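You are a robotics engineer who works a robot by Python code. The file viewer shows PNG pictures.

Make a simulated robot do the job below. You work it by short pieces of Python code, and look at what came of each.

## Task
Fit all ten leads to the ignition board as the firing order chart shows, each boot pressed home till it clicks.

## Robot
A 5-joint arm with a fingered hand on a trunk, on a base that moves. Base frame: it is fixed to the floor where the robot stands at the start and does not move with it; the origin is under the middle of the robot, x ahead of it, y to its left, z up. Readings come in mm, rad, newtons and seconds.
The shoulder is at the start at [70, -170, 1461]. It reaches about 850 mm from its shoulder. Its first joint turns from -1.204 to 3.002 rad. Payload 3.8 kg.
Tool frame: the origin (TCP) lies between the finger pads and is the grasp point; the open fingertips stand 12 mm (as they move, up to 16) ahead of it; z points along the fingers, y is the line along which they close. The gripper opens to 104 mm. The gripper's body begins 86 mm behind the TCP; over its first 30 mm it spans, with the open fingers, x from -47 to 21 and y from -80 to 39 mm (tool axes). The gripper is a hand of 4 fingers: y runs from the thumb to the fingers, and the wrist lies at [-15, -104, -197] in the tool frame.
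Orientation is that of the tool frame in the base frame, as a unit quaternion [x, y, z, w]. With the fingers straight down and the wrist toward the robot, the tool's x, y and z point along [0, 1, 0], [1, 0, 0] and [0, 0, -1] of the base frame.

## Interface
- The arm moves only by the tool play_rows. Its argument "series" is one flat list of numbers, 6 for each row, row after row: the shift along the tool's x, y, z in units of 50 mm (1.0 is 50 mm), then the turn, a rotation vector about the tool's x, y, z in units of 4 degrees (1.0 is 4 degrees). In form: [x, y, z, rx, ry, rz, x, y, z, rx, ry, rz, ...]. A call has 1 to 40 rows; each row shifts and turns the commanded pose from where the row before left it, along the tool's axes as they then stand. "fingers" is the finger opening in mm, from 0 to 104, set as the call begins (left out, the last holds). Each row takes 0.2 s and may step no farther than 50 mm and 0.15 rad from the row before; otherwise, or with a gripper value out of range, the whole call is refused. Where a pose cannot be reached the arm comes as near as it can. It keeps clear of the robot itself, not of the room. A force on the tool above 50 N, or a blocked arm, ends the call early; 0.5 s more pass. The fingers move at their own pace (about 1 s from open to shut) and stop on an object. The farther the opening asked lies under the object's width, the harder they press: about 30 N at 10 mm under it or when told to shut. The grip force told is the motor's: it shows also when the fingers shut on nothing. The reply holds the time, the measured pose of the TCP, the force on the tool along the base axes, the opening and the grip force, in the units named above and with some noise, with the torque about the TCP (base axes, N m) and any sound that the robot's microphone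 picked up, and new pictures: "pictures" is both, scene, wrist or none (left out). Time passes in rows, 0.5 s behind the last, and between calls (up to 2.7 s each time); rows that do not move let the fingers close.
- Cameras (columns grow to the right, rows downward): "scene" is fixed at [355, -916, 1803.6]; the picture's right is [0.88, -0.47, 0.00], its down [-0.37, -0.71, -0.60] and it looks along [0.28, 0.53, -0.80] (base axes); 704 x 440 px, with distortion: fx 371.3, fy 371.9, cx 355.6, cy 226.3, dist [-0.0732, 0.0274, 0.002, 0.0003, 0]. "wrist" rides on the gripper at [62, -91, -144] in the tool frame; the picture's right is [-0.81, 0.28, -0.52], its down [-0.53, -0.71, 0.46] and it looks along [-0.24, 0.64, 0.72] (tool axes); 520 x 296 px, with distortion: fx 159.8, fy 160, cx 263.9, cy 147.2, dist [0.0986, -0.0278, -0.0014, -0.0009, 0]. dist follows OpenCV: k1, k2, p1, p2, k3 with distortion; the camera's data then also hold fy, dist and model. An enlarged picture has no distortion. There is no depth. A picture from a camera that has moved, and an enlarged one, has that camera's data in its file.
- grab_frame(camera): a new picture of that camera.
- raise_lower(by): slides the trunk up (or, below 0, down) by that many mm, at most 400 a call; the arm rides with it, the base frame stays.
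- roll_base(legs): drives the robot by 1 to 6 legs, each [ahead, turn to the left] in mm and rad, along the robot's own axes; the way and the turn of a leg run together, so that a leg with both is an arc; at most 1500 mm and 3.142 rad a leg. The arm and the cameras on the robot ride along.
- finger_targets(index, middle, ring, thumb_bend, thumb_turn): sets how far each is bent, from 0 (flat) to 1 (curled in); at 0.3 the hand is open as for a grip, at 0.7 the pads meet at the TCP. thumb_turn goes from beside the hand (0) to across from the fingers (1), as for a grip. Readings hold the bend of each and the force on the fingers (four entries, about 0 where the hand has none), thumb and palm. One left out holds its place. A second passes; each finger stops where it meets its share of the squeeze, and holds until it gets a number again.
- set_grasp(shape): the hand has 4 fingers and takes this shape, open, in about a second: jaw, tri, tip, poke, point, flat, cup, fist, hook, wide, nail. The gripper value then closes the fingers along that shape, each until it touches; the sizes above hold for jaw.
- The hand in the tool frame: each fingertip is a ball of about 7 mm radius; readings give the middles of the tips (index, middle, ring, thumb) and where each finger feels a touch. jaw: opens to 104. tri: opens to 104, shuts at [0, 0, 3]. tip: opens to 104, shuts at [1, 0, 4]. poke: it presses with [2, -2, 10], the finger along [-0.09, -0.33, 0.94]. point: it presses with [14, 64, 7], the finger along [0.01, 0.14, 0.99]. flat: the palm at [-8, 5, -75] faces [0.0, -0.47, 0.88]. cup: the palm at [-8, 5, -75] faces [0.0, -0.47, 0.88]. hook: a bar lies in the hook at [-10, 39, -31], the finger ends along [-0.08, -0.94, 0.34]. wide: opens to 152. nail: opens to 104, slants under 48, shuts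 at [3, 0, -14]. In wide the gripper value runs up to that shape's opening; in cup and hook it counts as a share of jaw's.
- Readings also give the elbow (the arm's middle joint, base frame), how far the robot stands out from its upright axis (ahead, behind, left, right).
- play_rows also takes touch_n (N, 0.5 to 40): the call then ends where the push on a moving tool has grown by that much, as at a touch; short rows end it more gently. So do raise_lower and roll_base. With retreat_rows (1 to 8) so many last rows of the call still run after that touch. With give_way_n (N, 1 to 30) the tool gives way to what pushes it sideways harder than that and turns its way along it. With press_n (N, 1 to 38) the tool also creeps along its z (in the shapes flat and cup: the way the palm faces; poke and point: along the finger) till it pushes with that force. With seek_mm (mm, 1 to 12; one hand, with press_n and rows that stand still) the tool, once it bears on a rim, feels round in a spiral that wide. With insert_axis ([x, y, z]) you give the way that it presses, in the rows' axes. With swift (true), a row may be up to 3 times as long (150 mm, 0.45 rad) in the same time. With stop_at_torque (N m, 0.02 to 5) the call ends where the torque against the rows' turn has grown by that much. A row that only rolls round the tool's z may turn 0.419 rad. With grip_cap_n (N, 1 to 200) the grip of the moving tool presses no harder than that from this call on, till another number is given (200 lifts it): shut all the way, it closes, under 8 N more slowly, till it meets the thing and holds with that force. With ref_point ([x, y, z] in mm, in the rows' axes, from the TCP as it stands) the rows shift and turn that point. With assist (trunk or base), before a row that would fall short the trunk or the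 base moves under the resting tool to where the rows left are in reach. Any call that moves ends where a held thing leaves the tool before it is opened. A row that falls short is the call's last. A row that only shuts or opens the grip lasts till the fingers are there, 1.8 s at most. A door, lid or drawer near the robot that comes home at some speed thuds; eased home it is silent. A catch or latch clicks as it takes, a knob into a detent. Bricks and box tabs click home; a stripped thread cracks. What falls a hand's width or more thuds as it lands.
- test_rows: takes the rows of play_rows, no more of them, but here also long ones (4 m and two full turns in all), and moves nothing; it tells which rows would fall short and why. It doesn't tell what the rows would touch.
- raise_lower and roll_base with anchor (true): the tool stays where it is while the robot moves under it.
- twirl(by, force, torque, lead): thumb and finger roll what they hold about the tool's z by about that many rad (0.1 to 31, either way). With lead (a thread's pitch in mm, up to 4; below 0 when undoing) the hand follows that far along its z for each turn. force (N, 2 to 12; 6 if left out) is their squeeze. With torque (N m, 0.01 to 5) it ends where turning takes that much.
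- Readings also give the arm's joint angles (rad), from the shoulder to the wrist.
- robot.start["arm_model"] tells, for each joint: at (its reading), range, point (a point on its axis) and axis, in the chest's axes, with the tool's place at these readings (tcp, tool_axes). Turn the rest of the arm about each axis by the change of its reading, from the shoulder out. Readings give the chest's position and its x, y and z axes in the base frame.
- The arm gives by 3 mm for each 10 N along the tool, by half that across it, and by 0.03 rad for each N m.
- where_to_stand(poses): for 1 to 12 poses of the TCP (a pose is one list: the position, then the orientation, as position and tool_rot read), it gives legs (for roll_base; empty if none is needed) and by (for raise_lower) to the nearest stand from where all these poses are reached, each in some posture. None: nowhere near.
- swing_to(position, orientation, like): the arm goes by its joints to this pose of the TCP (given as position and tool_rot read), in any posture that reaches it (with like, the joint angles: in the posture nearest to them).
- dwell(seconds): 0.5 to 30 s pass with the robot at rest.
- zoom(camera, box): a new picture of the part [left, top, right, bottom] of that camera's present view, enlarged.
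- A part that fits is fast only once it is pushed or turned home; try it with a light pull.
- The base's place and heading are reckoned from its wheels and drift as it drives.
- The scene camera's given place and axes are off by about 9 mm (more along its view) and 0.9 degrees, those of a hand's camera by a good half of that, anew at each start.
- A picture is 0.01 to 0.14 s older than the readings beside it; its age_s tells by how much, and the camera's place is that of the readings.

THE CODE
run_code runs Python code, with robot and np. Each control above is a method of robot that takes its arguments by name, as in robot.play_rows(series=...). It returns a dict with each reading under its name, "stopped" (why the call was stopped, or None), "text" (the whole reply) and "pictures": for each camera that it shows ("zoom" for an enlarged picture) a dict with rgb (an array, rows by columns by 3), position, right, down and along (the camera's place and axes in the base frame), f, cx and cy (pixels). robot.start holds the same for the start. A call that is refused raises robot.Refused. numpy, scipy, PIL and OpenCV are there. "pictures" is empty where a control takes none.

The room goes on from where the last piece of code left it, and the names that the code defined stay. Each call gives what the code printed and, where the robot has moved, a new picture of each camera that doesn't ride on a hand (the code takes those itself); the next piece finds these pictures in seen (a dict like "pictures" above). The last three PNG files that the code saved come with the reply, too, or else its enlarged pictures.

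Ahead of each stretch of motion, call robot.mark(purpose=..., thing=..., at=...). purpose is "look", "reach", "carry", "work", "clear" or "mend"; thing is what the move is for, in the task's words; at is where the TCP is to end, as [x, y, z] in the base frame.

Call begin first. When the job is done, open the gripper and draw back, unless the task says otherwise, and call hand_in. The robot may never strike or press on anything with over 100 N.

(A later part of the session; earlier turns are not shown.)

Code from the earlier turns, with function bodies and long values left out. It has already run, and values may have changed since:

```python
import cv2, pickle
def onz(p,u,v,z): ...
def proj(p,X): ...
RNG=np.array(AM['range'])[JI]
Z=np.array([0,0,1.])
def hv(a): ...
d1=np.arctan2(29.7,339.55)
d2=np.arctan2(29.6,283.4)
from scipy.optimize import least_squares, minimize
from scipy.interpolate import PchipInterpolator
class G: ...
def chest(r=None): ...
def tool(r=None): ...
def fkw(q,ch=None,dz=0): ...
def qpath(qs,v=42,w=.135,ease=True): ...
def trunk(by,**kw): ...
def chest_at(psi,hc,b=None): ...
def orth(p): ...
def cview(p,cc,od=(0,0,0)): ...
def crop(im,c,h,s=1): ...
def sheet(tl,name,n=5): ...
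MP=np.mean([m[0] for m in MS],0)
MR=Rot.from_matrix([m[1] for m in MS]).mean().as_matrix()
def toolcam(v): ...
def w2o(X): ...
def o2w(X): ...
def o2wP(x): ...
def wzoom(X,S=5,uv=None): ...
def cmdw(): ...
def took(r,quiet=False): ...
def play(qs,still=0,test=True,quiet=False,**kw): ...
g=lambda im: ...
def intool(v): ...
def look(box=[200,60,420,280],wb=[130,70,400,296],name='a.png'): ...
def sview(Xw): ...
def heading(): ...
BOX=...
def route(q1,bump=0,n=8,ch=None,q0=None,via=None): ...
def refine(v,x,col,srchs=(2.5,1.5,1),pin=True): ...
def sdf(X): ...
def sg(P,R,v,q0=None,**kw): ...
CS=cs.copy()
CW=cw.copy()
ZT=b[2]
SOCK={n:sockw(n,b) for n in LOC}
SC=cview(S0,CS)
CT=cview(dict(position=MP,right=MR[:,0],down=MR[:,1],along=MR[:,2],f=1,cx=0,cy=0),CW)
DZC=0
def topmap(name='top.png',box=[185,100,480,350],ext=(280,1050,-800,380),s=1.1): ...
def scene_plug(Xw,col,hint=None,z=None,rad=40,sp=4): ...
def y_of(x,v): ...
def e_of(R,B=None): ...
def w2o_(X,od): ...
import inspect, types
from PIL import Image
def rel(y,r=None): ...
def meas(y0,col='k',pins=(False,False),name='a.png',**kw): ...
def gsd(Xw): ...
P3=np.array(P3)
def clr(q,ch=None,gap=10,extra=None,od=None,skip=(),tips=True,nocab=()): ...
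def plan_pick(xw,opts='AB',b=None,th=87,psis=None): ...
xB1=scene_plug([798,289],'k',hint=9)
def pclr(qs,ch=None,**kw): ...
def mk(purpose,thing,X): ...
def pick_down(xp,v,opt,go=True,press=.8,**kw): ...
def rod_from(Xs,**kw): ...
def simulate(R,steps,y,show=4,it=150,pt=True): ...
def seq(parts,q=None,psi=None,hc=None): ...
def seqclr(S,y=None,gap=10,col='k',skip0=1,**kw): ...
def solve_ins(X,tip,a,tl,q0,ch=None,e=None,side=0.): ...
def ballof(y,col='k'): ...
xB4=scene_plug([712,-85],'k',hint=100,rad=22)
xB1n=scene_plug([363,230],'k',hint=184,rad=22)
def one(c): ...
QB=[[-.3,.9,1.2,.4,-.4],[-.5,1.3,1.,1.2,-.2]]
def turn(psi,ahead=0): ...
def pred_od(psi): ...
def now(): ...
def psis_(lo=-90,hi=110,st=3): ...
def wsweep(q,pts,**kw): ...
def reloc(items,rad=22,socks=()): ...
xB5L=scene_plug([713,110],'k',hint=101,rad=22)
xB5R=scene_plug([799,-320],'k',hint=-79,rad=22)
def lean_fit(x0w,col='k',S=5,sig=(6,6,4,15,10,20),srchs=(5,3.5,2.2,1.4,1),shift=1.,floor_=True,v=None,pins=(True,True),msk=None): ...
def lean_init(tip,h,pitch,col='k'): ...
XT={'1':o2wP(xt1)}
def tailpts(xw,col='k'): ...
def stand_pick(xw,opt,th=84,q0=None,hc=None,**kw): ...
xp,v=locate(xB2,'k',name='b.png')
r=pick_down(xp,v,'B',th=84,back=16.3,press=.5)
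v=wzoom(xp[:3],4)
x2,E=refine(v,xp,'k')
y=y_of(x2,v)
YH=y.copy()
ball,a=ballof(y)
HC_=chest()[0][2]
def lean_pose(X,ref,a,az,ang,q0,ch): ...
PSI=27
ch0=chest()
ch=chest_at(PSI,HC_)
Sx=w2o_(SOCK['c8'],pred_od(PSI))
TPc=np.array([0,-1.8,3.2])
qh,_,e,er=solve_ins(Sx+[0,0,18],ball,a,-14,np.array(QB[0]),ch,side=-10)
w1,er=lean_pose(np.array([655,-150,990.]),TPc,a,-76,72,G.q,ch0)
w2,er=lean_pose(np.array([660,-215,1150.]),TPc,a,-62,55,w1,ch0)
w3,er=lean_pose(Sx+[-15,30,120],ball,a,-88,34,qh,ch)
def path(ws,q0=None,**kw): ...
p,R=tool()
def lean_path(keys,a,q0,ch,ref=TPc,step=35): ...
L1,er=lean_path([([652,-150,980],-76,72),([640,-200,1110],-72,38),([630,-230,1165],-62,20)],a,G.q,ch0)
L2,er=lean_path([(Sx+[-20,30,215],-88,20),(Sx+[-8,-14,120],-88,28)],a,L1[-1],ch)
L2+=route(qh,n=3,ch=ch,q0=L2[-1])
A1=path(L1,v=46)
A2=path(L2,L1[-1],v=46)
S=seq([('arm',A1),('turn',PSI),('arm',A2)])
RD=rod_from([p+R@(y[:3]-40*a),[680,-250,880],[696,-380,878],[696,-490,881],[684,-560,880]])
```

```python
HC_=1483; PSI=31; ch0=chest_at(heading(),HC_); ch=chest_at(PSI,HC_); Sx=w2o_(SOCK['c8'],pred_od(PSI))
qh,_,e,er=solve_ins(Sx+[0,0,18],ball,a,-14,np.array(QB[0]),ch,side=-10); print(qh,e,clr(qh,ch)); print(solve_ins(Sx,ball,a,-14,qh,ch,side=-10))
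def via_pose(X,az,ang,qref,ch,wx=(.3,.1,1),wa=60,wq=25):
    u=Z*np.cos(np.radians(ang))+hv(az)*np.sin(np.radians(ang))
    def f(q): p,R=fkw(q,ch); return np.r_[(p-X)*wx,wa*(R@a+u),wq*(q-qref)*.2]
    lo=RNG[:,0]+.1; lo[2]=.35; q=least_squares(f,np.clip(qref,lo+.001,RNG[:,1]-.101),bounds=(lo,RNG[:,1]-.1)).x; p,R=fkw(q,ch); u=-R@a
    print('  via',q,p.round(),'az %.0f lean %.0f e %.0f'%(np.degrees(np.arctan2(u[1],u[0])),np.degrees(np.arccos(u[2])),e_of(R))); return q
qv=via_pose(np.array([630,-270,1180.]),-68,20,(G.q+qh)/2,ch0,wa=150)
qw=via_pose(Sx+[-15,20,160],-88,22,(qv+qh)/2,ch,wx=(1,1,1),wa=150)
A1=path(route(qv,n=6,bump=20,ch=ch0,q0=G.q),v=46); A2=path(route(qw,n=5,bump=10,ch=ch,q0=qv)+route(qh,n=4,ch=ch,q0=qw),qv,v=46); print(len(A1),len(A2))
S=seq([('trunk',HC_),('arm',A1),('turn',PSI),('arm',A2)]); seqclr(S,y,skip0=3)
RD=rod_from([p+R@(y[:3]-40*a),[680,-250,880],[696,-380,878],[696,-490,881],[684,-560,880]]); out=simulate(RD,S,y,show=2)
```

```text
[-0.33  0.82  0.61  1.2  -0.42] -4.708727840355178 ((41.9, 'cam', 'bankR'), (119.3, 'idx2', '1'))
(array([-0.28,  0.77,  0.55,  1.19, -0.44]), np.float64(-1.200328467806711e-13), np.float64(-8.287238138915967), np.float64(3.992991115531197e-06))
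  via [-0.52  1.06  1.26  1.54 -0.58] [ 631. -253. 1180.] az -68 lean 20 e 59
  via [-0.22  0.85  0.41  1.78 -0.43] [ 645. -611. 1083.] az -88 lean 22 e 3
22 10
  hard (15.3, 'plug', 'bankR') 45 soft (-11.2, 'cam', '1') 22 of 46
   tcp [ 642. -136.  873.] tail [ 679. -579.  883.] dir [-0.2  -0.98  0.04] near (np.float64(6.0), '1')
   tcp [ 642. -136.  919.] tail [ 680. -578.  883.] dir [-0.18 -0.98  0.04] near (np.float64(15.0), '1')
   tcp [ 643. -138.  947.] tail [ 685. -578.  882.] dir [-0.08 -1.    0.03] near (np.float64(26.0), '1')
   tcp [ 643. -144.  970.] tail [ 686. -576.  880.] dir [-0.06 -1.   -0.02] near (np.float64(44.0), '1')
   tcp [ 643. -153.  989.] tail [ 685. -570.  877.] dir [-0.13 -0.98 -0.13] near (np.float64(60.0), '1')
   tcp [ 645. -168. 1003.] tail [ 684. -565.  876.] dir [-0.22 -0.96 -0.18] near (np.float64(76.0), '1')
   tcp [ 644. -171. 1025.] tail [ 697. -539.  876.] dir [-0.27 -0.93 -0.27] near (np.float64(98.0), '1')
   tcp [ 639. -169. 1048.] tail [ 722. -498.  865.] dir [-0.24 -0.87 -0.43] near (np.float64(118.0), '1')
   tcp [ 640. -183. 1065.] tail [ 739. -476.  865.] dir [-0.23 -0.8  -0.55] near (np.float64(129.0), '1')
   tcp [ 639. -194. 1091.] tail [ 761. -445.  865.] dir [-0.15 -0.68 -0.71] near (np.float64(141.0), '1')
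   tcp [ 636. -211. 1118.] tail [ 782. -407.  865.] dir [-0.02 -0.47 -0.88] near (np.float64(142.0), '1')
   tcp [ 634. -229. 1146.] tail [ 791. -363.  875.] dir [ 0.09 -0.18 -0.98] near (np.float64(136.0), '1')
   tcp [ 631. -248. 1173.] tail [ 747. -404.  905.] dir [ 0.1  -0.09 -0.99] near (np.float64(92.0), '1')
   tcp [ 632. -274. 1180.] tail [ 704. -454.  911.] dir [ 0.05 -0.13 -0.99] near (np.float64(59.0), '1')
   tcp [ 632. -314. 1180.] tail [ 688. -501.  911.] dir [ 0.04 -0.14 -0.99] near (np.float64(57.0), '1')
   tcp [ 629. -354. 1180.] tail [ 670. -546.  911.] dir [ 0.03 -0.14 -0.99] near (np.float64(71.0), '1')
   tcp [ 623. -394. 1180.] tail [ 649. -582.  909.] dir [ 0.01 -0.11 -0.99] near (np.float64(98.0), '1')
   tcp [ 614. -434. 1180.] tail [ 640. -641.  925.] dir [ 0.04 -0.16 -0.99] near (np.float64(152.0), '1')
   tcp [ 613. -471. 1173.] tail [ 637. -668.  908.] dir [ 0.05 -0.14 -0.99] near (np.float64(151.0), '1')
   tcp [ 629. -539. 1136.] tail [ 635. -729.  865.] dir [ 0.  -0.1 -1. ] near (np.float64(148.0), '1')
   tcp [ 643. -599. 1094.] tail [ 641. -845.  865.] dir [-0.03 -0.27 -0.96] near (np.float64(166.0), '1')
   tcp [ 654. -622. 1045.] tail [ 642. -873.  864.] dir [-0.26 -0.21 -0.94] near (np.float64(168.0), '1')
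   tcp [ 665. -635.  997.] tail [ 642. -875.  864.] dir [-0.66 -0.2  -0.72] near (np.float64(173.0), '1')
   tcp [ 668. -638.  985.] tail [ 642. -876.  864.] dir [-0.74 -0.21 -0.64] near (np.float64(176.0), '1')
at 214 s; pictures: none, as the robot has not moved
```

```python
HC_=1483; PSI=33; ch0=chest_at(heading(),HC_); ch=chest_at(PSI,HC_); Sx=w2o_(SOCK['c8'],pred_od(PSI))
qh,_,e,er=solve_ins(Sx+[0,0,18],ball,a,-15,np.array(QB[0]),ch,side=-9); print(qh,e,clr(qh,ch)); qe=solve_ins(Sx,ball,a,-15,qh,ch,side=-9); print(qe,clr(qe[0],ch))
qv=via_pose(np.array([645,-280,1225.]),-58,22,(G.q+qh)/2,ch0,wa=150)
qw=via_pose(Sx+[-10,-10,215],-86,24,(qv+qh)/2,ch,wx=(1,1,1),wa=150)
A1=path(route(qv,n=6,bump=55,via=[0,25,0],ch=ch0,q0=G.q),v=48,w=.142); A2=path(route(qw,n=5,bump=25,ch=ch,q0=qv)+route(qh,n=4,ch=ch,q0=qw),qv,v=48); print(len(A1),len(A2))
S=seq([('trunk',HC_),('arm',A1),('turn',PSI),('arm',A2)]); seqclr(S,y,skip0=3)
RD=rod_from([p+R@(y[:3]-40*a),[680,-250,880],[696,-380,878],[696,-490,881],[684,-560,880]]); out=simulate(RD,S,y,show=2)
for q in A1[::2]: print(q)
```

```text
[-0.35  0.83  0.57  1.23 -0.41] -2.2002764089756175 ((49.1, 'idx0', 'bankR'), (119.1, 'idx2', '1'))
(array([-0.3 ,  0.79,  0.51,  1.21, -0.43]), np.float64(1.1289637935022926e-14), np.float64(-5.879464989668394), np.float64(3.986384444765179e-06)) ((30.4, 'cam', 'bankR'), (117.7, 'idx3', '1'))
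  via [-0.43  1.14  1.17  1.72 -0.44] [ 646. -262. 1225.] az -58 lean 22 e 65
  via [-0.26  0.98  0.35  1.91 -0.34] [ 655. -634. 1135.] az -77 lean 19 e 13
22 11
  hard (15.3, 'plug', 'bankR') 45 soft (26.2, 'cam', '1') 20 of 46
   tcp [ 642. -136.  873.] tail [ 679. -579.  883.] dir [-0.2  -0.98  0.04] near (np.float64(6.0), '1')
   tcp [ 642. -136.  919.] tail [ 680. -578.  883.] dir [-0.18 -0.98  0.04] near (np.float64(15.0), '1')
   tcp [ 643. -137.  949.] tail [ 686. -577.  881.] dir [-0.06 -1.    0.02] near (np.float64(26.0), '1')
   tcp [ 645. -138.  981.] tail [ 688. -567.  879.] dir [-0.04 -1.   -0.07] near (np.float64(48.0), '1')
   tcp [ 645. -139. 1011.] tail [ 689. -548.  876.] dir [-0.13 -0.98 -0.17] near (np.float64(66.0), '1')
   tcp [ 650. -149. 1030.] tail [ 693. -534.  876.] dir [-0.23 -0.95 -0.22] near (np.float64(90.0), '1')
   tcp [ 650. -153. 1054.] tail [ 712. -500.  865.] dir [-0.26 -0.88 -0.39] near (np.float64(115.0), '1')
   tcp [ 647. -142. 1088.] tail [ 746. -443.  865.] dir [-0.18 -0.81 -0.56] near (np.float64(134.0), '1')
   tcp [ 648. -149. 1113.] tail [ 772. -400.  865.] dir [-0.14 -0.7  -0.7 ] near (np.float64(150.0), '1')
   tcp [ 647. -169. 1139.] tail [ 796. -357.  865.] dir [-0.05 -0.52 -0.85] near (np.float64(162.0), '1')
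   tcp [ 647. -187. 1170.] tail [ 818. -286.  875.] dir [ 0.06 -0.2  -0.98] near (np.float64(171.0), '1')
   tcp [ 647. -214. 1199.] tail [ 826. -282.  915.] dir [ 0.11 -0.03 -0.99] near (np.float64(178.0), '1')
   tcp [ 646. -251. 1220.] tail [ 778. -395.  948.] dir [ 0.1  -0.1  -0.99] near (np.float64(128.0), '1')
   tcp [ 647. -283. 1225.] tail [ 748. -450.  953.] dir [ 0.07 -0.12 -0.99] near (np.float64(104.0), '1')
   tcp [ 646. -325. 1225.] tail [ 733. -500.  953.] dir [ 0.06 -0.13 -0.99] near (np.float64(101.0), '1')
   tcp [ 642. -367. 1225.] tail [ 716. -548.  953.] dir [ 0.05 -0.13 -0.99] near (np.float64(108.0), '1')
   tcp [ 635. -408. 1225.] tail [ 694. -594.  953.] dir [ 0.04 -0.13 -0.99] near (np.float64(130.0), '1')
   tcp [ 625. -449. 1225.] tail [ 670. -639.  953.] dir [ 0.03 -0.14 -0.99] near (np.float64(161.0), '1')
   tcp [ 635. -506. 1217.] tail [ 675. -698.  947.] dir [ 0.03 -0.14 -0.99] near (np.float64(202.0), '1')
   tcp [ 648. -579. 1181.] tail [ 688. -772.  913.] dir [ 0.03 -0.14 -0.99] near (np.float64(207.0), '1')
   tcp [ 655. -631. 1142.] tail [ 699. -824.  876.] dir [ 0.03 -0.14 -0.99] near (np.float64(220.0), '1')
   tcp [ 661. -635. 1067.] tail [ 771. -890.  865.] dir [ 0.12 -0.41 -0.9 ] near (np.float64(188.0), '1')
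   tcp [ 668. -636. 1001.] tail [ 796. -930.  865.] dir [ 0.01 -0.65 -0.76] near (np.float64(175.0), '1')
   tcp [ 669. -637.  985.] tail [ 797. -931.  865.] dir [-0.07 -0.69 -0.72] near (np.float64(175.0), '1')
[-0.14  0.41  1.69 -0.93  0.82]
[-0.24  0.49  1.8  -0.75  0.73]
[-0.33  0.58  1.86 -0.54  0.65]
[-0.41  0.7   1.85 -0.31  0.56]
[-0.47  0.83  1.83 -0.06  0.48]
[-0.49  0.92  1.79  0.2   0.39]
[-0.49  0.99  1.67  0.54  0.3 ]
[-0.48  1.04  1.54  0.89  0.17]
[-0.45  1.07  1.43  1.17  0.01]
[-0.43  1.1   1.32  1.43 -0.18]
[-0.43  1.13  1.2   1.66 -0.38]
at 214 s; pictures: none, as the robot has not moved
```

```python
qv=via_pose(np.array([625,-250,1230.]),-62,22,(G.q+qh)/2,ch0,wa=150)
A1=path(route(qv,n=6,bump=80,via=[-30,30,0],ch=ch0,q0=G.q),v=48,w=.142); A2=path(route(qw,n=5,bump=30,ch=ch,q0=qv)+route(qh,n=4,ch=ch,q0=qw),qv,v=48); print(len(A1),len(A2))
S=seq([('trunk',HC_),('arm',A1),('turn',PSI),('arm',A2)]); seqclr(S,y,skip0=3)
RD=rod_from([p+R@(y[:3]-40*a),[680,-250,880],[696,-380,878],[696,-490,881],[684,-560,880]]); out=simulate(RD,S,y,show=2)
print(min(sdf(np.vstack(out))['chart']))
```

```text
via [-0.46  1.14  1.32  1.61 -0.49] [ 626. -232. 1230.] az -62 lean 22 e 67
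22 12
  hard (15.3, 'plug', 'bankR') 46 soft (46.0, 'cam', '1') 22 of 47
   tcp [ 642. -136.  873.] tail [ 679. -579.  883.] dir [-0.2  -0.98  0.04] near (np.float64(6.0), '1')
   tcp [ 642. -136.  919.] tail [ 680. -578.  883.] dir [-0.18 -0.98  0.04] near (np.float64(15.0), '1')
   tcp [ 641. -136.  950.] tail [ 687. -577.  881.] dir [-0.04 -1.    0.01] near (np.float64(25.0), '1')
   tcp [ 635. -132.  989.] tail [ 690. -560.  878.] dir [-0.01 -1.   -0.09] near (np.float64(42.0), '1')
   tcp [ 627. -130. 1024.] tail [ 692. -533.  876.] dir [-0.07 -0.98 -0.18] near (np.float64(55.0), '1')
   tcp [ 627. -139. 1044.] tail [ 695. -517.  876.] dir [-0.15 -0.95 -0.26] near (np.float64(77.0), '1')
   tcp [ 624. -141. 1069.] tail [ 714. -475.  865.] dir [-0.17 -0.88 -0.44] near (np.float64(98.0), '1')
   tcp [ 612. -126. 1106.] tail [ 745. -405.  865.] dir [-0.07 -0.78 -0.62] near (np.float64(111.0), '1')
   tcp [ 607. -125. 1134.] tail [ 767. -343.  865.] dir [-0.   -0.63 -0.78] near (np.float64(125.0), '1')
   tcp [ 607. -143. 1160.] tail [ 783. -283.  865.] dir [ 0.06 -0.39 -0.92] near (np.float64(138.0), '1')
   tcp [ 606. -158. 1191.] tail [ 788. -222.  889.] dir [ 0.1  -0.11 -0.99] near (np.float64(141.0), '1')
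   tcp [ 610. -182. 1216.] tail [ 790. -253.  932.] dir [ 0.12 -0.03 -0.99] near (np.float64(144.0), '1')
   tcp [ 622. -220. 1229.] tail [ 744. -372.  956.] dir [ 0.09 -0.1  -0.99] near (np.float64(98.0), '1')
   tcp [ 628. -252. 1230.] tail [ 716. -426.  958.] dir [ 0.06 -0.12 -0.99] near (np.float64(72.0), '1')
   tcp [ 630. -293. 1230.] tail [ 704. -473.  958.] dir [ 0.05 -0.13 -0.99] near (np.float64(67.0), '1')
   tcp [ 628. -333. 1230.] tail [ 689. -519.  958.] dir [ 0.04 -0.13 -0.99] near (np.float64(70.0), '1')
   tcp [ 624. -374. 1230.] tail [ 670. -564.  958.] dir [ 0.03 -0.14 -0.99] near (np.float64(92.0), '1')
   tcp [ 616. -414. 1230.] tail [ 648. -606.  958.] dir [ 0.02 -0.14 -0.99] near (np.float64(126.0), '1')
   tcp [ 628. -470. 1227.] tail [ 657. -664.  956.] dir [ 0.02 -0.14 -0.99] near (np.float64(183.0), '1')
   tcp [ 642. -551. 1197.] tail [ 677. -744.  928.] dir [ 0.02 -0.14 -0.99] near (np.float64(204.0), '1')
   tcp [ 652. -610. 1159.] tail [ 692. -803.  893.] dir [ 0.03 -0.14 -0.99] near (np.float64(214.0), '1')
   tcp [ 658. -634. 1103.] tail [ 747. -857.  865.] dir [ 0.1  -0.27 -0.96] near (np.float64(202.0), '1')
   tcp [ 665. -636. 1030.] tail [ 789. -915.  865.] dir [ 0.09 -0.55 -0.83] near (np.float64(179.0), '1')
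   tcp [ 669. -637.  985.] tail [ 798. -931.  865.] dir [-0.06 -0.69 -0.72] near (np.float64(175.0), '1')
0.0
at 214 s; pictures: none, as the robot has not moved
```

```python
def gripinfo():
    r=G.last; print('    ',r['finger forces'],r.get('touch')); assert r['finger_gap']>4 and r['finger forces'][4]>2,'grip lost'
p0,R0_=cmdw(); q,e=sg(p0+1.3*hv(105)+[0,0,-.6],R0_,None); play([q],touch_n=5)
r=play([],still=2,fingers=0,grip_cap_n=10); gripinfo()
YH[0]-=1.3; y=meas(YH,pins=(True,True),name='b.png'); YH=y.copy(); assert abs(abs(y[3])-82)<6
mk('carry','blue lead to cylinder 8',SOCK['c8']+[0,0,62])
trunk(HC_-chest()[0][2]); gripinfo()
play(qpath(route(qv,n=6,bump=80,via=[-30,30,0]),v=48,w=.142)); gripinfo()
turn(PSI); gripinfo()
Sx=w2o(SOCK['c8']); qh,_,e,er=solve_ins(Sx+[0,0,18],ball,a,-15,qh,side=-9); qw=via_pose(Sx+[-10,-10,215],-86,24,(qv+qh)/2,chest(),wx=(1,1,1),wa=150)
play(qpath(route(qw,n=5,bump=30)+route(qh,n=4,q0=qw),v=48)); gripinfo()
look(box=[330,220,560,420],wb=[100,90,360,270])
```

```text
t 214.9 stop None pos [ 642.3 -135.1  872.7] F [0.7, -0.3, 0.2] M [-0.02, 0.01, -0.03] gap 31.4 grip 0.0 hc 1414.6 psi 52.7 
t 216.4 stop None pos [ 642.1 -135.3  874. ] F [0.2, -0.6, 1.3] M [0.03, -0.02, 0.01] gap 9.2 grip 10.1 hc 1414.6 psi 52.7 {'mean force': [0.21, 0.14, 0.42], 'touch': [[9.0, 5.2, 4.8], [-9.1, 6.3, 3.2], None, [0.1, -9.9, 3.6]]}
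     [6.4, 3.7, 0.0, 0.1, 9.1, 0.0] [[9.0, 5.2, 4.8], [-9.1, 6.3, 3.2], None, [0.1, -9.9, 3.6]]
in hand [ 15.86  -1.55   6.88 -80.81  -2.74   6.84] [ 0.08 -0.5  -0.34] [172, 56] 0.45 tip [45.24 -2.97 11.63]
   index back 8.2 boot outward by 0.5 side 9.5
   middle back 25.5 boot outward by -1.2 side 11.4
   thumb back 15.3 boot outward by 0.8 side -15.1
t 217.8 stop None pos [ 641.9 -134.9  940.7] F [-0.2, -0.1, 0.6] M [-0.03, 0.03, -0.02] gap 8.4 grip 9.9 hc 1483.5 psi 52.7 {'touch': [[8.5, 4.1, 6.0], [-9.5, 5.9, 4.6], None, [-0.3, -11.1, 4.3]]}
     [6.0, 4.1, 0.0, 0.0, 10.0, 0.0] [[8.5, 4.1, 6.0], [-9.5, 5.9, 4.6], None, [-0.3, -11.1, 4.3]]
t 221.5 stop stopped in row 17: the held thing left the tool; the commanded pose is now the measured one pos [ 610.1 -138.  1155.9] F [1.5, -0.2, 0.0] M [0.02, 0.01, -0.01] gap 0.0 grip 2.4 hc 1483.2 psi 52.7 {'heard': 'thud', 'stopped in row 17': 'the held thing left the tool; the commanded pose is now the measured one'}
     [0.1, 0.0, 0.0, 0.0, 0.1, 0.1] None
Traceback (most recent call last):
  File "code145", line 9, in <module>
    play(qpath(route(qv,n=6,bump=80,via=[-30,30,0]),v=48,w=.142)); gripinfo()
                                                                   ~~~~~~~~^^
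  File "code145", line 3, in gripinfo
    r=G.last; print('    ',r['finger forces'],r.get('touch')); assert r['finger_gap']>4 and r['finger forces'][4]>2,'grip lost'
                                                                      ^^^^^^^^^^^^^^^^^^^^^^^^^^^^^^^^^^^^^^^^^^^^^
AssertionError: grip lost
at 222 s; pictures: scene, b.png
```

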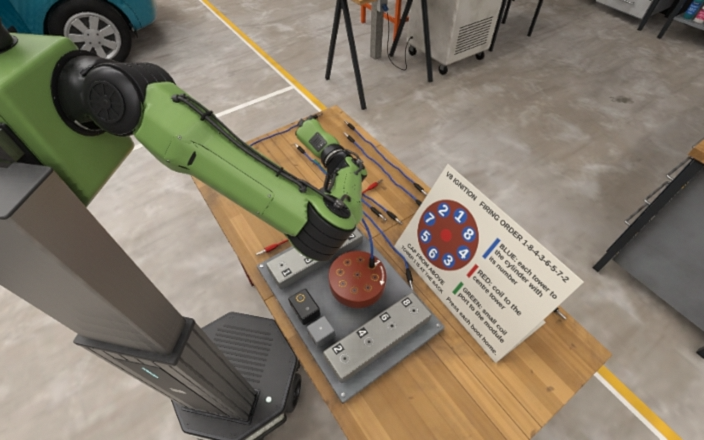

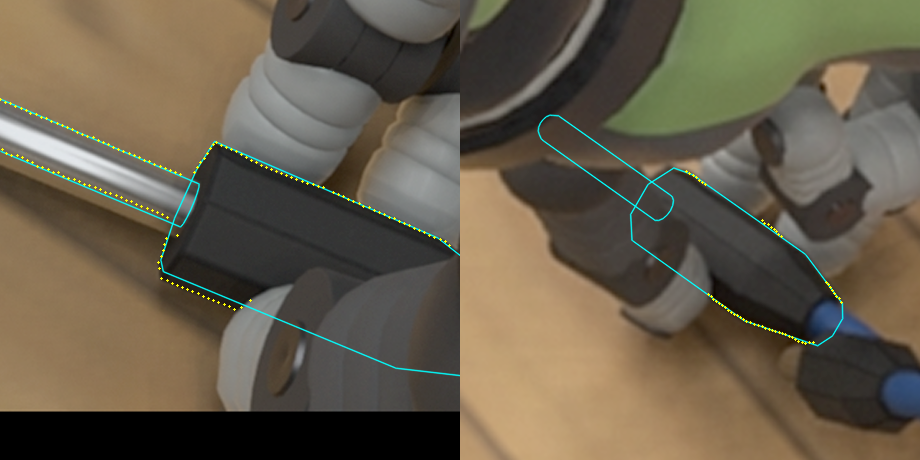

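```python
sv=cview(robot.zoom(camera='scene',box=[280,130,470,320])['pictures']['zoom'],CS); sv['cache']={}
Image.fromarray(cv2.resize(g(sv['rgb']),None,fx=1.6,fy=1.6,interpolation=cv2.INTER_CUBIC)).save('a.png')
im=robot.grab_frame(camera='wrist')['pictures']['wrist']['rgb']; Image.fromarray(cv2.resize(g(im),None,fx=2,fy=2,interpolation=cv2.INTER_CUBIC)).save('b.png')
print(G.last['text'])
```

```text
time_s: 221.5
position: [610.1, -138.0, 1155.9]
tool_rot: [-0.166, 0.826, 0.464, 0.275]
wrist_force: [1.5, -0.2, 0.0]
moment: [0.02, 0.01, -0.01]
finger_gap: 0.0
finger_force: 2.4
shape: tri
bend: [0.7, 0.71, 0.95, 0.7, 1.0]
finger forces: [0.1, 0.0, 0.0, 0.0, 0.1, 0.1]
fingertips: [[8.7, 3.5, 4.0], [-8.5, 4.2, 4.2], [-24.9, -7.4, -55.0], [-0.7, -9.1, 2.2]]
joint angles: [-0.494, 1.012, 0.0, 1.691, 0.0, 0.78, 0.19]
elbow: [468.0, -565.9, 1309.4]
joints allow a turn about the tool's z of: [0.0, 0.0]
trunk travel left (down, up): [-935.0, 5.0]
robot x, y, heading: [100.3, -293.0, 0.921]
stands out: [455.0, 272.0, 309.0, 533.0]
chest position: [99.0, -295.2, 1483.2]
chest axes: [[0.6066, 0.795, 0.0], [-0.795, 0.6066, -0.0001], [-0.0001, 0.0, 1.0]]
heard: thud
stopped in row 17: the held thing left the tool; the commanded pose is now the measured one
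at 222 s; pictures: a.png, b.png
```

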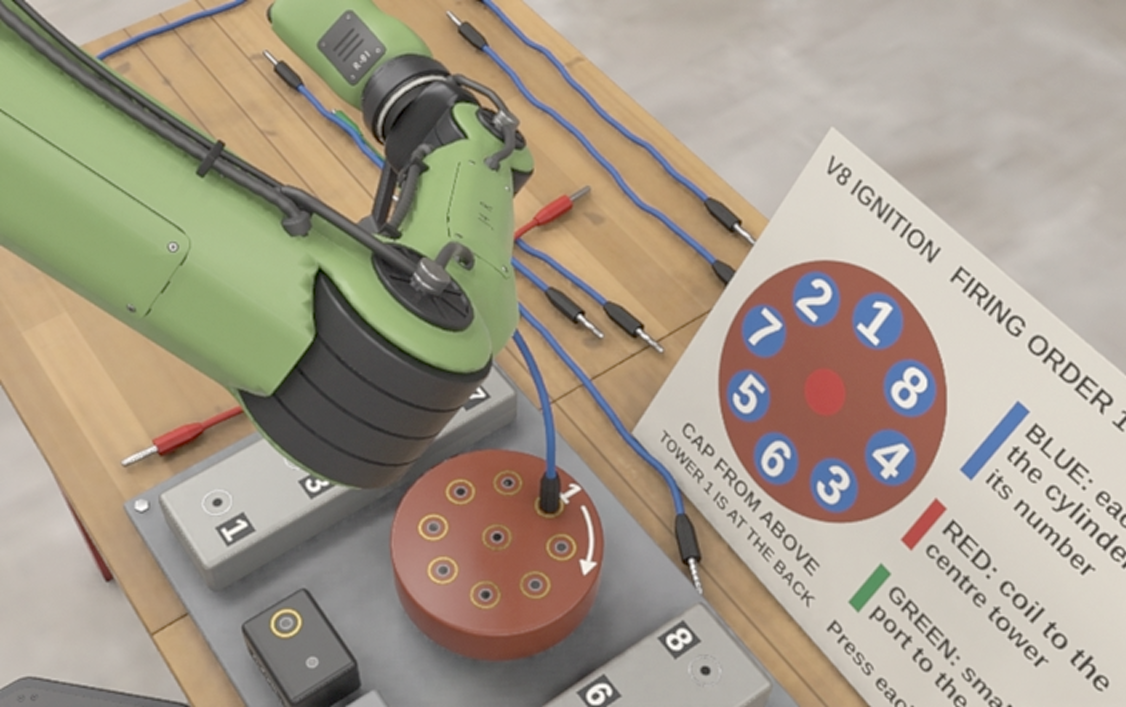

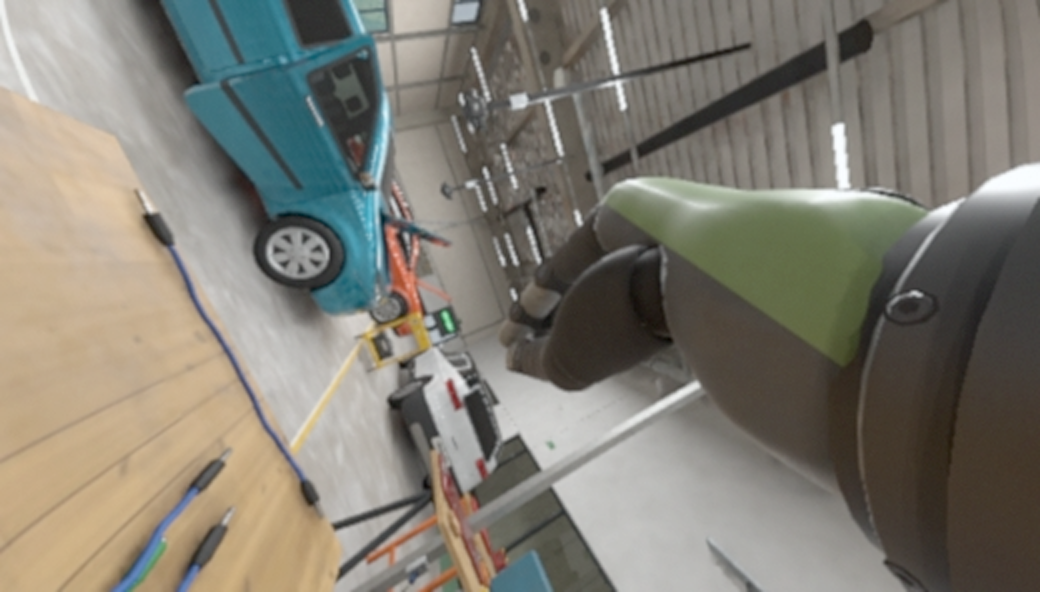

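```python
print(onz(sv,290/1.6,75/1.6,870),onz(sv,565/1.6,303/1.6,870))
xB2=scene_plug([668,118],'k',hint=105,rad=30); im1=G.sim; xB2R=scene_plug([760,-295],'k',hint=-80,rad=18); sheet([im1,G.sim],'a.png')
cs=plan_pick(xB2,'B',psis=psis_(20,100,2),th=88)
for c in cs: print(one(c))
```

```text
[665.14 127.67 870.  ] [ 763.74 -262.12  870.  ]
scene plug [660.75 144.44 870.06  98.87   0.62  10.17] 1.23 (111, 0.13)
scene plug [ 767.04 -280.67  870.08  -77.12   -1.8   -11.29] 1.25 (126, 0.33)
Traceback (most recent call last):
  File "code116", line 61, in plan_pick
    for c in cands(P,R,b,psis_() if psis is None else psis,gap=30,tips=False): c.update(opt=opt); out.append(c)
             ~~~~~^^^^^^^^^^^^^^^^^^^^^^^^^^^^^^^^^^^^^^^^^^^^^^^^^^^^^^^^^^^
  File "code116", line 33, in cands
    for ps,hc,q,E in stands(P,R,b[0],b[1],psis,ez=930):
                     ~~~~~~^^^^^^^^^^^^^^^^^^^^^^^^^^^
  File "code54", line 8, in stands
    q,gq,el=ikv(Wc,a,x,br)
            ~~~^^^^^^^^^^^
  File "code9", line 13, in ikv
    D=np.linalg.norm(W,axis=-1); c=(D*D-L1*L1-L2*L2)/(2*L1*L2)
                                        ~~^~~
TypeError: can't multiply sequence by non-int of type 'list'
at 222 s; pictures: a.png
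```

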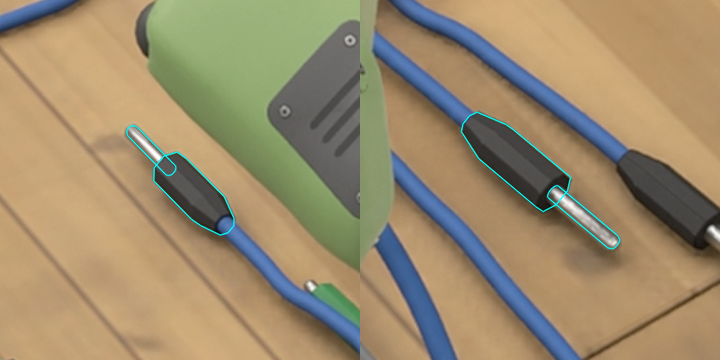

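```python
L1=float(np.hypot(339.55,29.7)); L2=float(np.hypot(283.4,29.6)); print(d1,d2,np.arctan2(29.7,339.55),np.arctan2(29.6,283.4))
import builtins
used=set()
def walk(co):
    used.update(co.co_names)
    for k_ in co.co_consts:
        if hasattr(k_,'co_names'): walk(k_)
import dis
GL=set()
def walk(co):
    for i in dis.get_instructions(co):
        if i.opname=='LOAD_GLOBAL': GL.add(i.argval)
    for k_ in co.co_consts:
        if hasattr(k_,'co_names'): walk(k_)
for k_,f_ in list(globals().items()):
    if isinstance(f_,types.FunctionType) and f_.__globals__ is globals(): walk(f_.__code__)
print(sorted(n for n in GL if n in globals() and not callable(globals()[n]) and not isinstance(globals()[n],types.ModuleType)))
cs=plan_pick(xB2,'B',psis=psis_(20,110,2),th=88)
for c in cs: print(one(c))
```

```text
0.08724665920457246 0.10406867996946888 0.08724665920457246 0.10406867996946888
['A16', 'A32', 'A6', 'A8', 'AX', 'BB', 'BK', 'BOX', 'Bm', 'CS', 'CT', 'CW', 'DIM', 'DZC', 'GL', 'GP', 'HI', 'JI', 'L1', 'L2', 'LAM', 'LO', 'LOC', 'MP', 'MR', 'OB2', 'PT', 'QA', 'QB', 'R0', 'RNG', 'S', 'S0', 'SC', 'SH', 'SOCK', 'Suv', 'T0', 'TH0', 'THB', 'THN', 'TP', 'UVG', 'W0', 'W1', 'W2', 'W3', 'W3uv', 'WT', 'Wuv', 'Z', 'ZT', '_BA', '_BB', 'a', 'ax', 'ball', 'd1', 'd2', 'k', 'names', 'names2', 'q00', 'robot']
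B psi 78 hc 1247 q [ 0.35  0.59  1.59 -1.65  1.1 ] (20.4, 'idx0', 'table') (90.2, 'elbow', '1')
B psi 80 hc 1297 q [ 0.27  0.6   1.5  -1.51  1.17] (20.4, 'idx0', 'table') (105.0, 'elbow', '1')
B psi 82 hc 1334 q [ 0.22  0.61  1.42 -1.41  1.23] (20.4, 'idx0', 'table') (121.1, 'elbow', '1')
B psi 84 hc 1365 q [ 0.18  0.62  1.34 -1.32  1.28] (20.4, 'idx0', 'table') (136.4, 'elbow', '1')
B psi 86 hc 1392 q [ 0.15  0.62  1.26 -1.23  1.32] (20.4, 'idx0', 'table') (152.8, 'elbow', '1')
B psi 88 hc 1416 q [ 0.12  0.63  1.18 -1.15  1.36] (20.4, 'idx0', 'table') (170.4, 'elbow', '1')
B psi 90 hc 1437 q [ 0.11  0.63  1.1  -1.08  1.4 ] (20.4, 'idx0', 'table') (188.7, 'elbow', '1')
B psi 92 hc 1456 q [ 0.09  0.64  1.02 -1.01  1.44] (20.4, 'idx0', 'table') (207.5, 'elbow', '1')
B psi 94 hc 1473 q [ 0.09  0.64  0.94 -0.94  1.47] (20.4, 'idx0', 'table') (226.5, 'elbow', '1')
at 222 s; pictures: none, as the robot has not moved
```

```python
qf,dz,P=stand_pick(xB4,'B',88,q0=np.array([.1,.4,1.5,-1.05,.8]),hc=1400)
print(fkw(qf)[0])
qs=qpath(route(qf,n=6,bump=40,via=[0,30,0]),v=46); print(len(qs),pclr(qs,gap=28)); assert pclr(qs,gap=28)[1][0]>10
mk('mend','blue lead for cylinder 8: reach a left boot with the nail pinch',xB4[:3]+[3,-16,3])
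r=took(robot.set_grasp(shape='nail')); print(r['fingertips'],r['bend'])
r=play(qs,fingers=26); print(r['fingertips'],r['bend'])
look(box=[290,130,430,260],wb=[110,100,370,290])
```

```text
stand [ 0.12  0.45  1.69 -1.29  0.81] hc 1326 [ 0. -0.  0.  0.  0. -0.]
[ 708.47 -110.22 1029.81]
17 ((157.1, 'idx0', 'table', 16), (82.1, 'wrist', '1', 0))
t 222.8 stop None pos [ 609.7 -138.  1155.6] F [-0.1, 0.3, -0.3] M [0.0, 0.0, -0.02] gap 97.2 grip 0.1 hc 1483.2 psi 52.7 
[[1.8, 56.5, 3.2], [-8.6, -5.6, -42.9], [-25.3, -7.1, -56.3], [0.4, -55.1, 2.9]] [0.32, 0.92, 0.95, 0.32, 0.97]
t 227.3 stop None pos [ 708.5 -108.6 1027.3] F [-0.1, -0.4, 0.9] M [-0.02, 0.03, -0.02] gap 25.9 grip 0.1 hc 1484.2 psi 52.7 
[[1.8, 19.4, -13.6], [-9.1, -3.5, -47.1], [-25.4, -7.3, -55.0], [1.4, -20.5, -15.2]] [0.71, 0.93, 0.95, 0.5, 1.0]
at 227 s; pictures: scene, a.png
```

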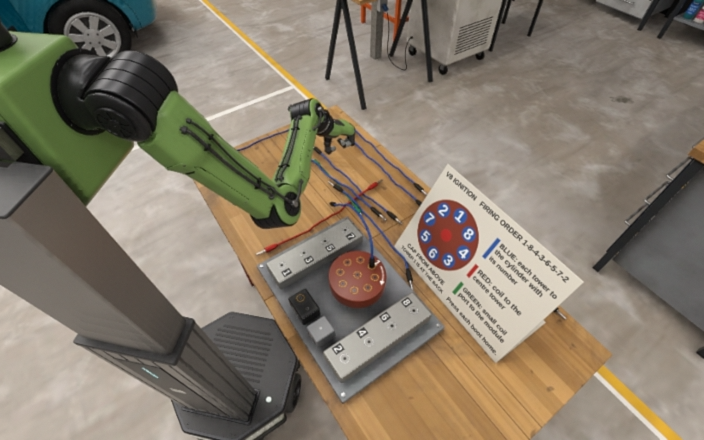

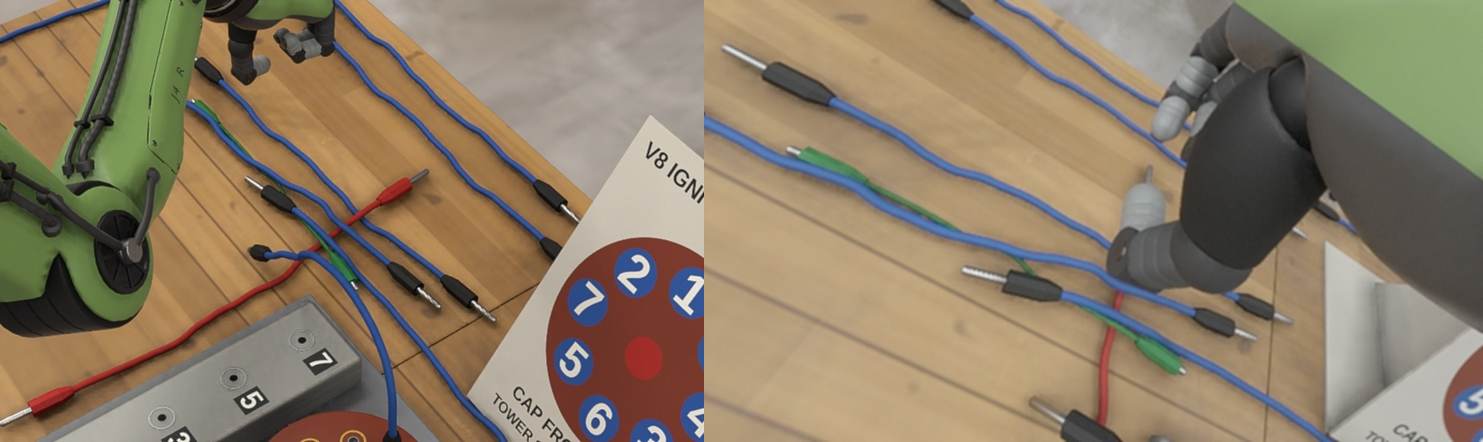

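```python
p,R=tool(); sv=sview(o2w(p+R@np.array([0,0,-20.]))); u=proj(sv,p+R@np.array([0,0,-20.])); a1=crop(g(sv['rgb']),u,110,3)
v=wzoom(p+R@np.array([0,0,-16.]),6); a2=cv2.resize(g(v['rgb']),None,fx=660/295,fy=660/295,interpolation=cv2.INTER_CUBIC)[:660,250:950]
Image.fromarray(np.hstack([a1[:660],a2])).save('a.png')
topmap(box=[280,100,450,290],ext=(600,1000,-450,250),s=1.8)
```

```text
at 227 s; pictures: a.png, top.png
```

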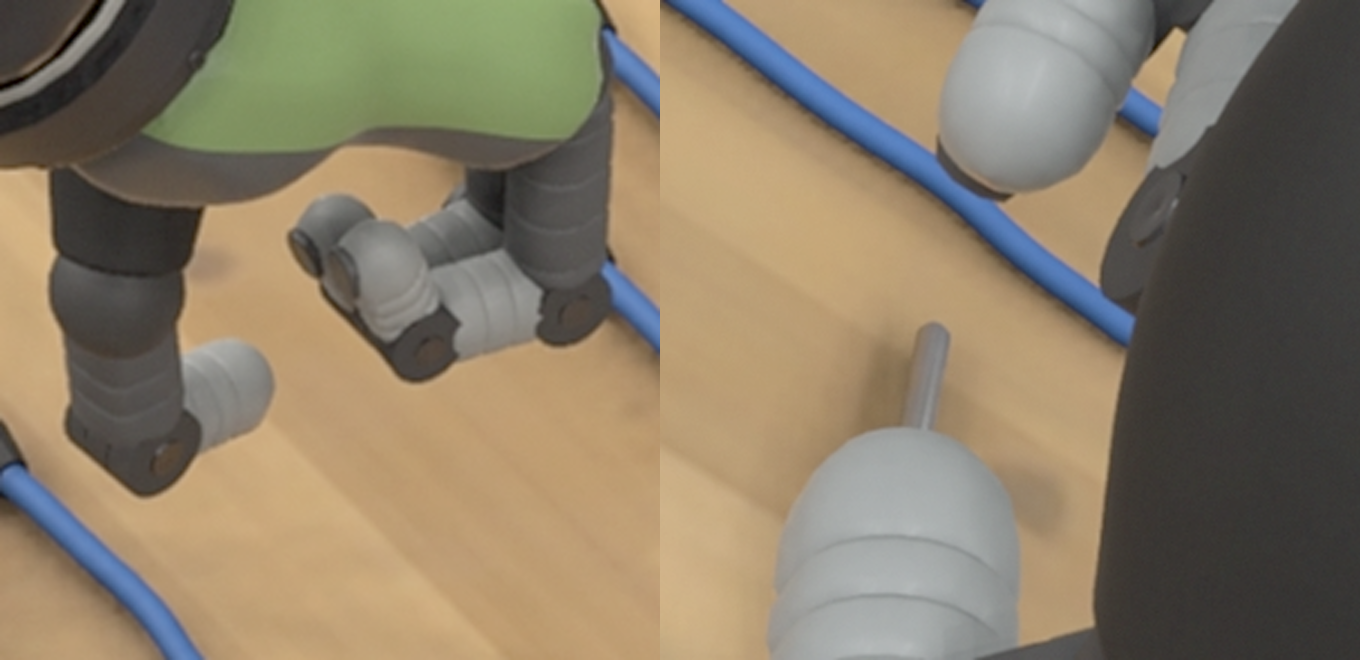

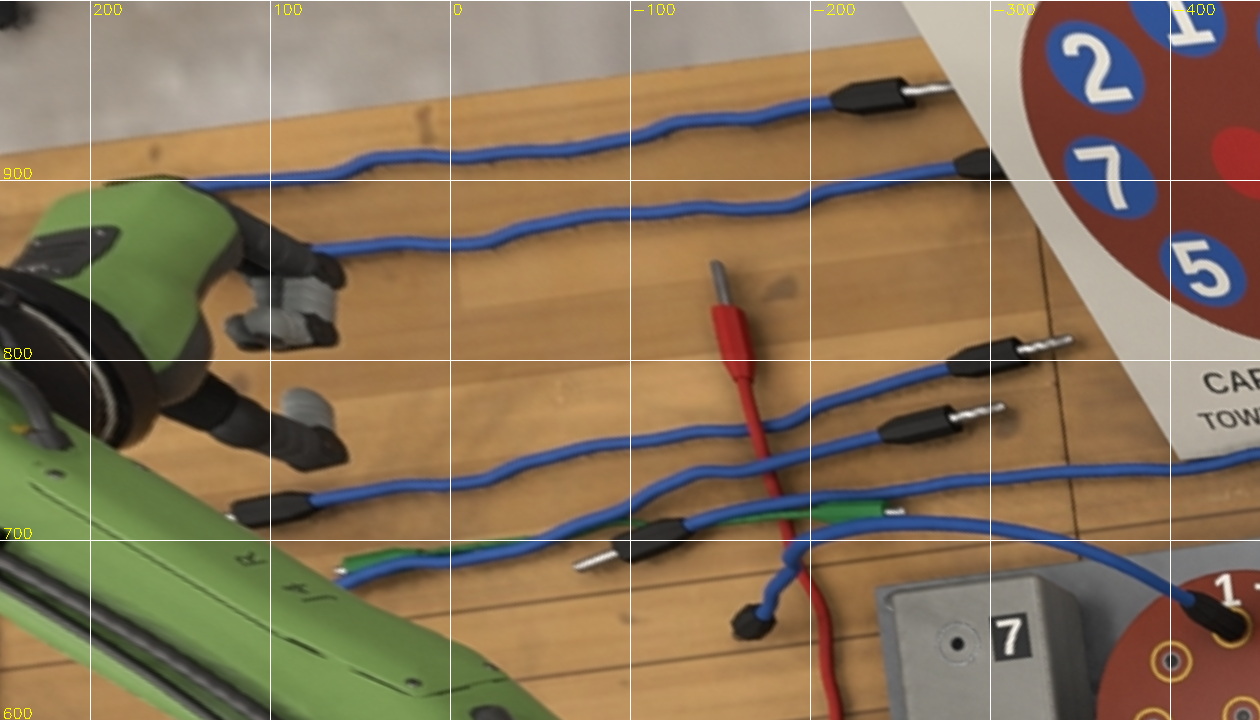

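```python
def tipover(v,s=2.5,r=None):
    vt=intool(v); im=cv2.resize(g(v['rgb']),None,fx=s,fy=s,interpolation=cv2.INTER_CUBIC)
    for t in np.array((r or v['r'])['fingertips']):
        u=proj(vt,t)*s+(s-1)/2; cv2.circle(im,(int(u[0]*16),int(u[1]*16)),int(16*7*s*v['f']/((t-vt['position'])@vt['along'])),(0,255,255),1,cv2.LINE_AA,4)
    return im
Image.fromarray(tipover(v)).save('a.png')
pc,Rc=toolcam(v); print('cam in tool via CW',Rc.T@(v['position']-pc),Rc.T@v['along'],Rc.T@v['right']); print('CT',CT['position'],CT['along'],CT['right'],'MP',MP,'CW',CW,'CS',CS,'DZC',DZC)
s=3; im=crop(g(sv['rgb']),u,110,3); p,R=tool()
for t in np.array(G.last['fingertips']):
    X=p+R@t; w=(proj(sv,X)-u+110)*3+1; cv2.circle(im,(int(w[0]),int(w[1])),int(7*3*sv['f']/((X-sv['position'])@sv['along'])),(0,255,255),1,cv2.LINE_AA)
Image.fromarray(im).save('b.png'); print(robot.start['text'][:1500])
```

```text
cam in tool via CW [  57.9   -90.79 -139.03] [-0.25  0.65  0.72] [-0.81  0.26 -0.52]
CT [  57.9   -90.79 -139.03] [-0.25  0.65  0.72] [-0.81  0.26 -0.52] MP [  62.48  -91.29 -144.87] CW [ 0.84  4.75  5.67  0.32 11.04  7.6 ] CS [-3.47  4.01  8.78  9.81 -4.27 -0.83] DZC 0
time_s: 0.0
position: [384.7, -317.2, 1092.8]
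tool_rot: [0.707, 0.707, -0.001, 0.0]
wrist_force: [-0.2, 0.0, 0.3]
moment: [0.0, -0.02, 0.01]
finger_gap: 103.5
finger_force: 0.1
shape: jaw
bend: [0.3, 0.3, 0.3, 0.3, 0.97]
finger forces: [0.1, 0.0, 0.0, 0.0, 0.0, 0.0]
fingertips: [[5.3, 57.8, 3.8], [-10.3, 58.3, 3.4], [-28.1, 59.2, 0.1], [-0.3, -58.5, 1.9]]
joint angles: [-0.925, 1.953, 0.0, 2.29, 0.0, -0.719, 1.953]
elbow: [190.1, -484.6, 1513.4]
trunk travel left (down, up): [-913.0, 27.0]
robot x, y, heading: [-0.1, 0.7, -0.002]
stands out: [461.0, 272.0, 309.0, 564.0]
chest position: [0.2, -0.7, 1459.5]
chest axes: [[1.0, 0.0, 0.0], [0.0, 1.0, 0.0003], [0.0, -0.0003, 1.0]]
at 227 s; pictures: a.png, b.png
```

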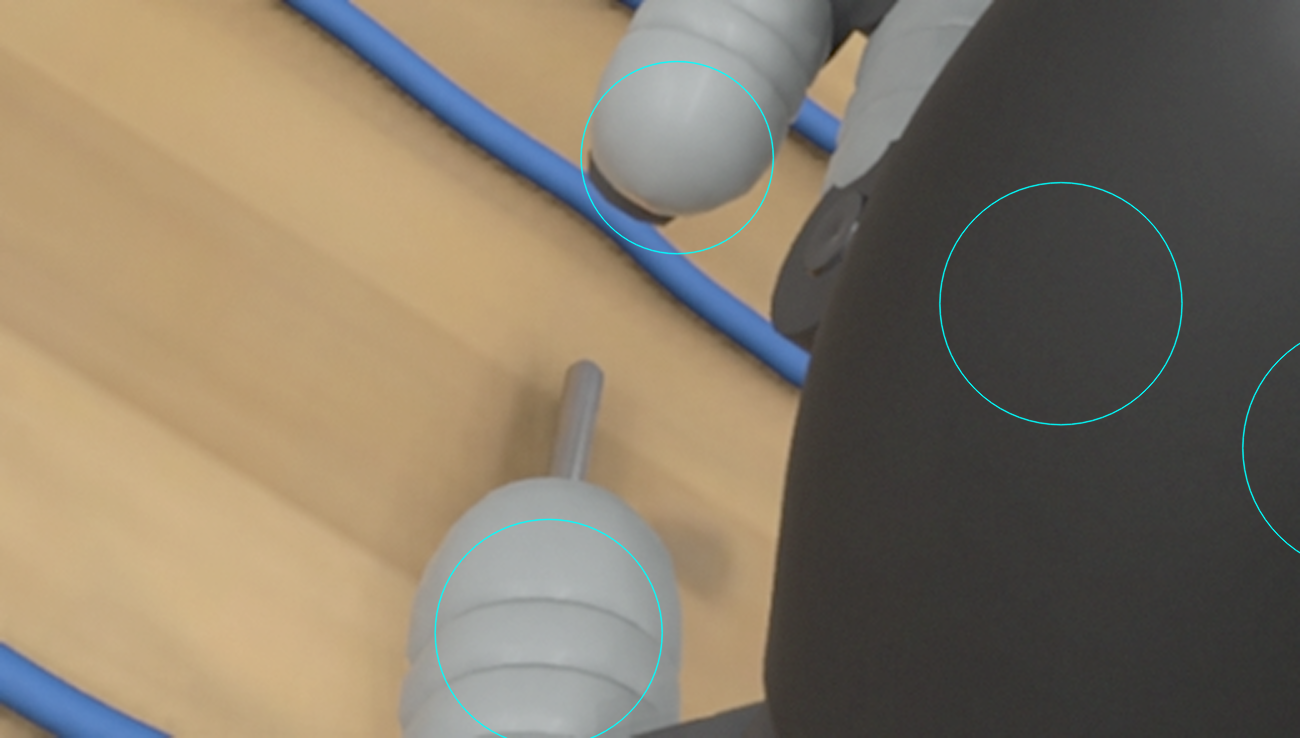

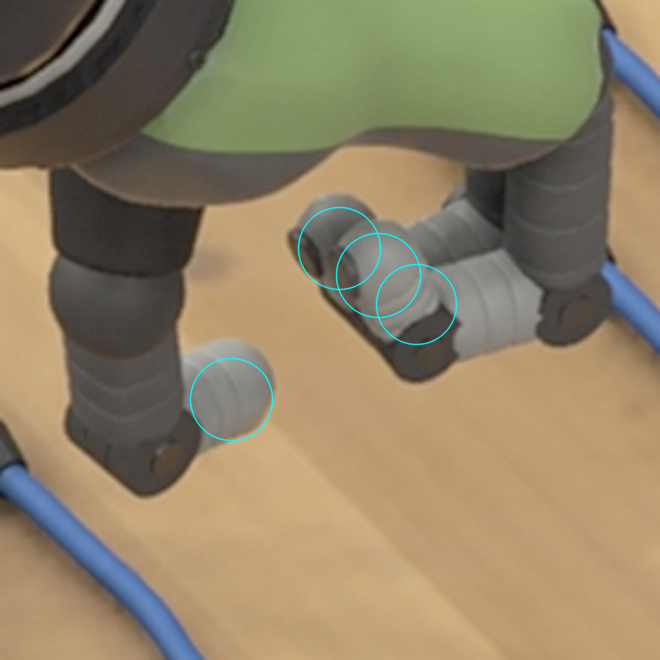

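```python
dl=np.array([-1.75,0,2.8]); DZ=2.8
CW=np.array(CW,float); CW[:3]+=MR.T@dl; CT=dict(CT); CT['position']=CT['position']+dl
Ms=SC['M0'] if 'M0' in SC else orth(SC); CS=np.array(CS,float); CS[:3]+=Ms.T@np.array([0,0,-DZ]); SC=dict(SC); SC['position']=SC['position']-[0,0,DZ]
ZT0=ZT; ZT=ZT0-DZ
for n_ in SOCK: SOCK[n_]=SOCK[n_]-[0,0,DZ]
BOX={n_:([*a_],[b_[0],b_[1],b_[2]-DZ]) for n_,(a_,b_) in BOX.items()}; _BB=np.array([b_ for a_,b_ in BOX.values()],float)
exec(inspect.getsource(sdf).replace('76,948','76,945.2')); exec(inspect.getsource(gsd).replace('-948','-945.2'))
P3=P3-[0,0,DZ]; G.cab['1']=G.cab['1']-[0,0,DZ]; XT['1'][2]-=DZ
for x_ in (xB1,xB1n,xB2,xB2R,xB4,xB5L,xB5R): x_[2]-=DZ
print(ZT,SOCK['T8'])
v=wzoom(p+R@np.array([0,0,-16.]),6); a1=tipover(v,1.6)
xB5L=scene_plug([713,110],'k',hint=101,rad=12); xB5R=scene_plug([799,-320],'k',hint=-79,rad=12); xrf=scene_plug([828,-160],'r',hint=11,rad=15)
reloc([(xB5L,'k'),(xB5R,'k')],rad=10)
sv=sview(o2w(p+R@np.array([0,0,-20.]))); u=proj(sv,p+R@np.array([0,0,-20.])); im=crop(g(sv['rgb']),u,78,3)
for t in np.array(G.last['fingertips']):
    X=p+R@t; w=(proj(sv,X)-u+78)*3+1; cv2.circle(im,(int(w[0]),int(w[1])),int(7*3*sv['f']/((X-sv['position'])@sv['along'])),(0,255,255),1,cv2.LINE_AA)
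Image.fromarray(np.hstack([a1[:468],im[:468]])).save('a.png')
x0=xB2R.copy(); x0[:3]=x0[:3]+(SC['position']-x0[:3])*5/930; xo,v=lean_fit(x0,floor_=False,S=6); xB2R=o2wP(xo); print(xB2R); sheet(G.tl,'b.png')
```

```text
860.080521597213 [ 617.09 -509.51  945.08]
scene plug [713.2  111.22 867.27 100.77  -0.6    0.91] 0.87 (81, 0.1)
scene plug [ 804.13 -318.51  867.27  -76.93   -1.38    1.52] 1.25 (127, 0.26)
scene plug [ 825.39 -156.29  867.28   15.11    2.27   -0.86] 1.24 (122, 0.16)
   [705.36 108.91 867.28 100.87  -0.09   0.46] [-0.22 -1.11  0.01 -0.25] (165, 0.43)
   [ 797.96 -321.11  867.27  -76.16   -1.41    0.12] [-1.16 -1.97  0.    0.42] (24, 0.21)
od [ 7.4   5.16 -3.6 ] base [ 104.43 -290.79] 52.449507276975964
lean [ 760.59 -283.85  868.03  -75.38    0.39  -13.69] shift [-0.23 -0.   -0.14] [143, 185] 0.31
[ 766.95 -281.42  868.03  -75.58    0.39  -13.69]
at 227 s; pictures: a.png, b.png
```

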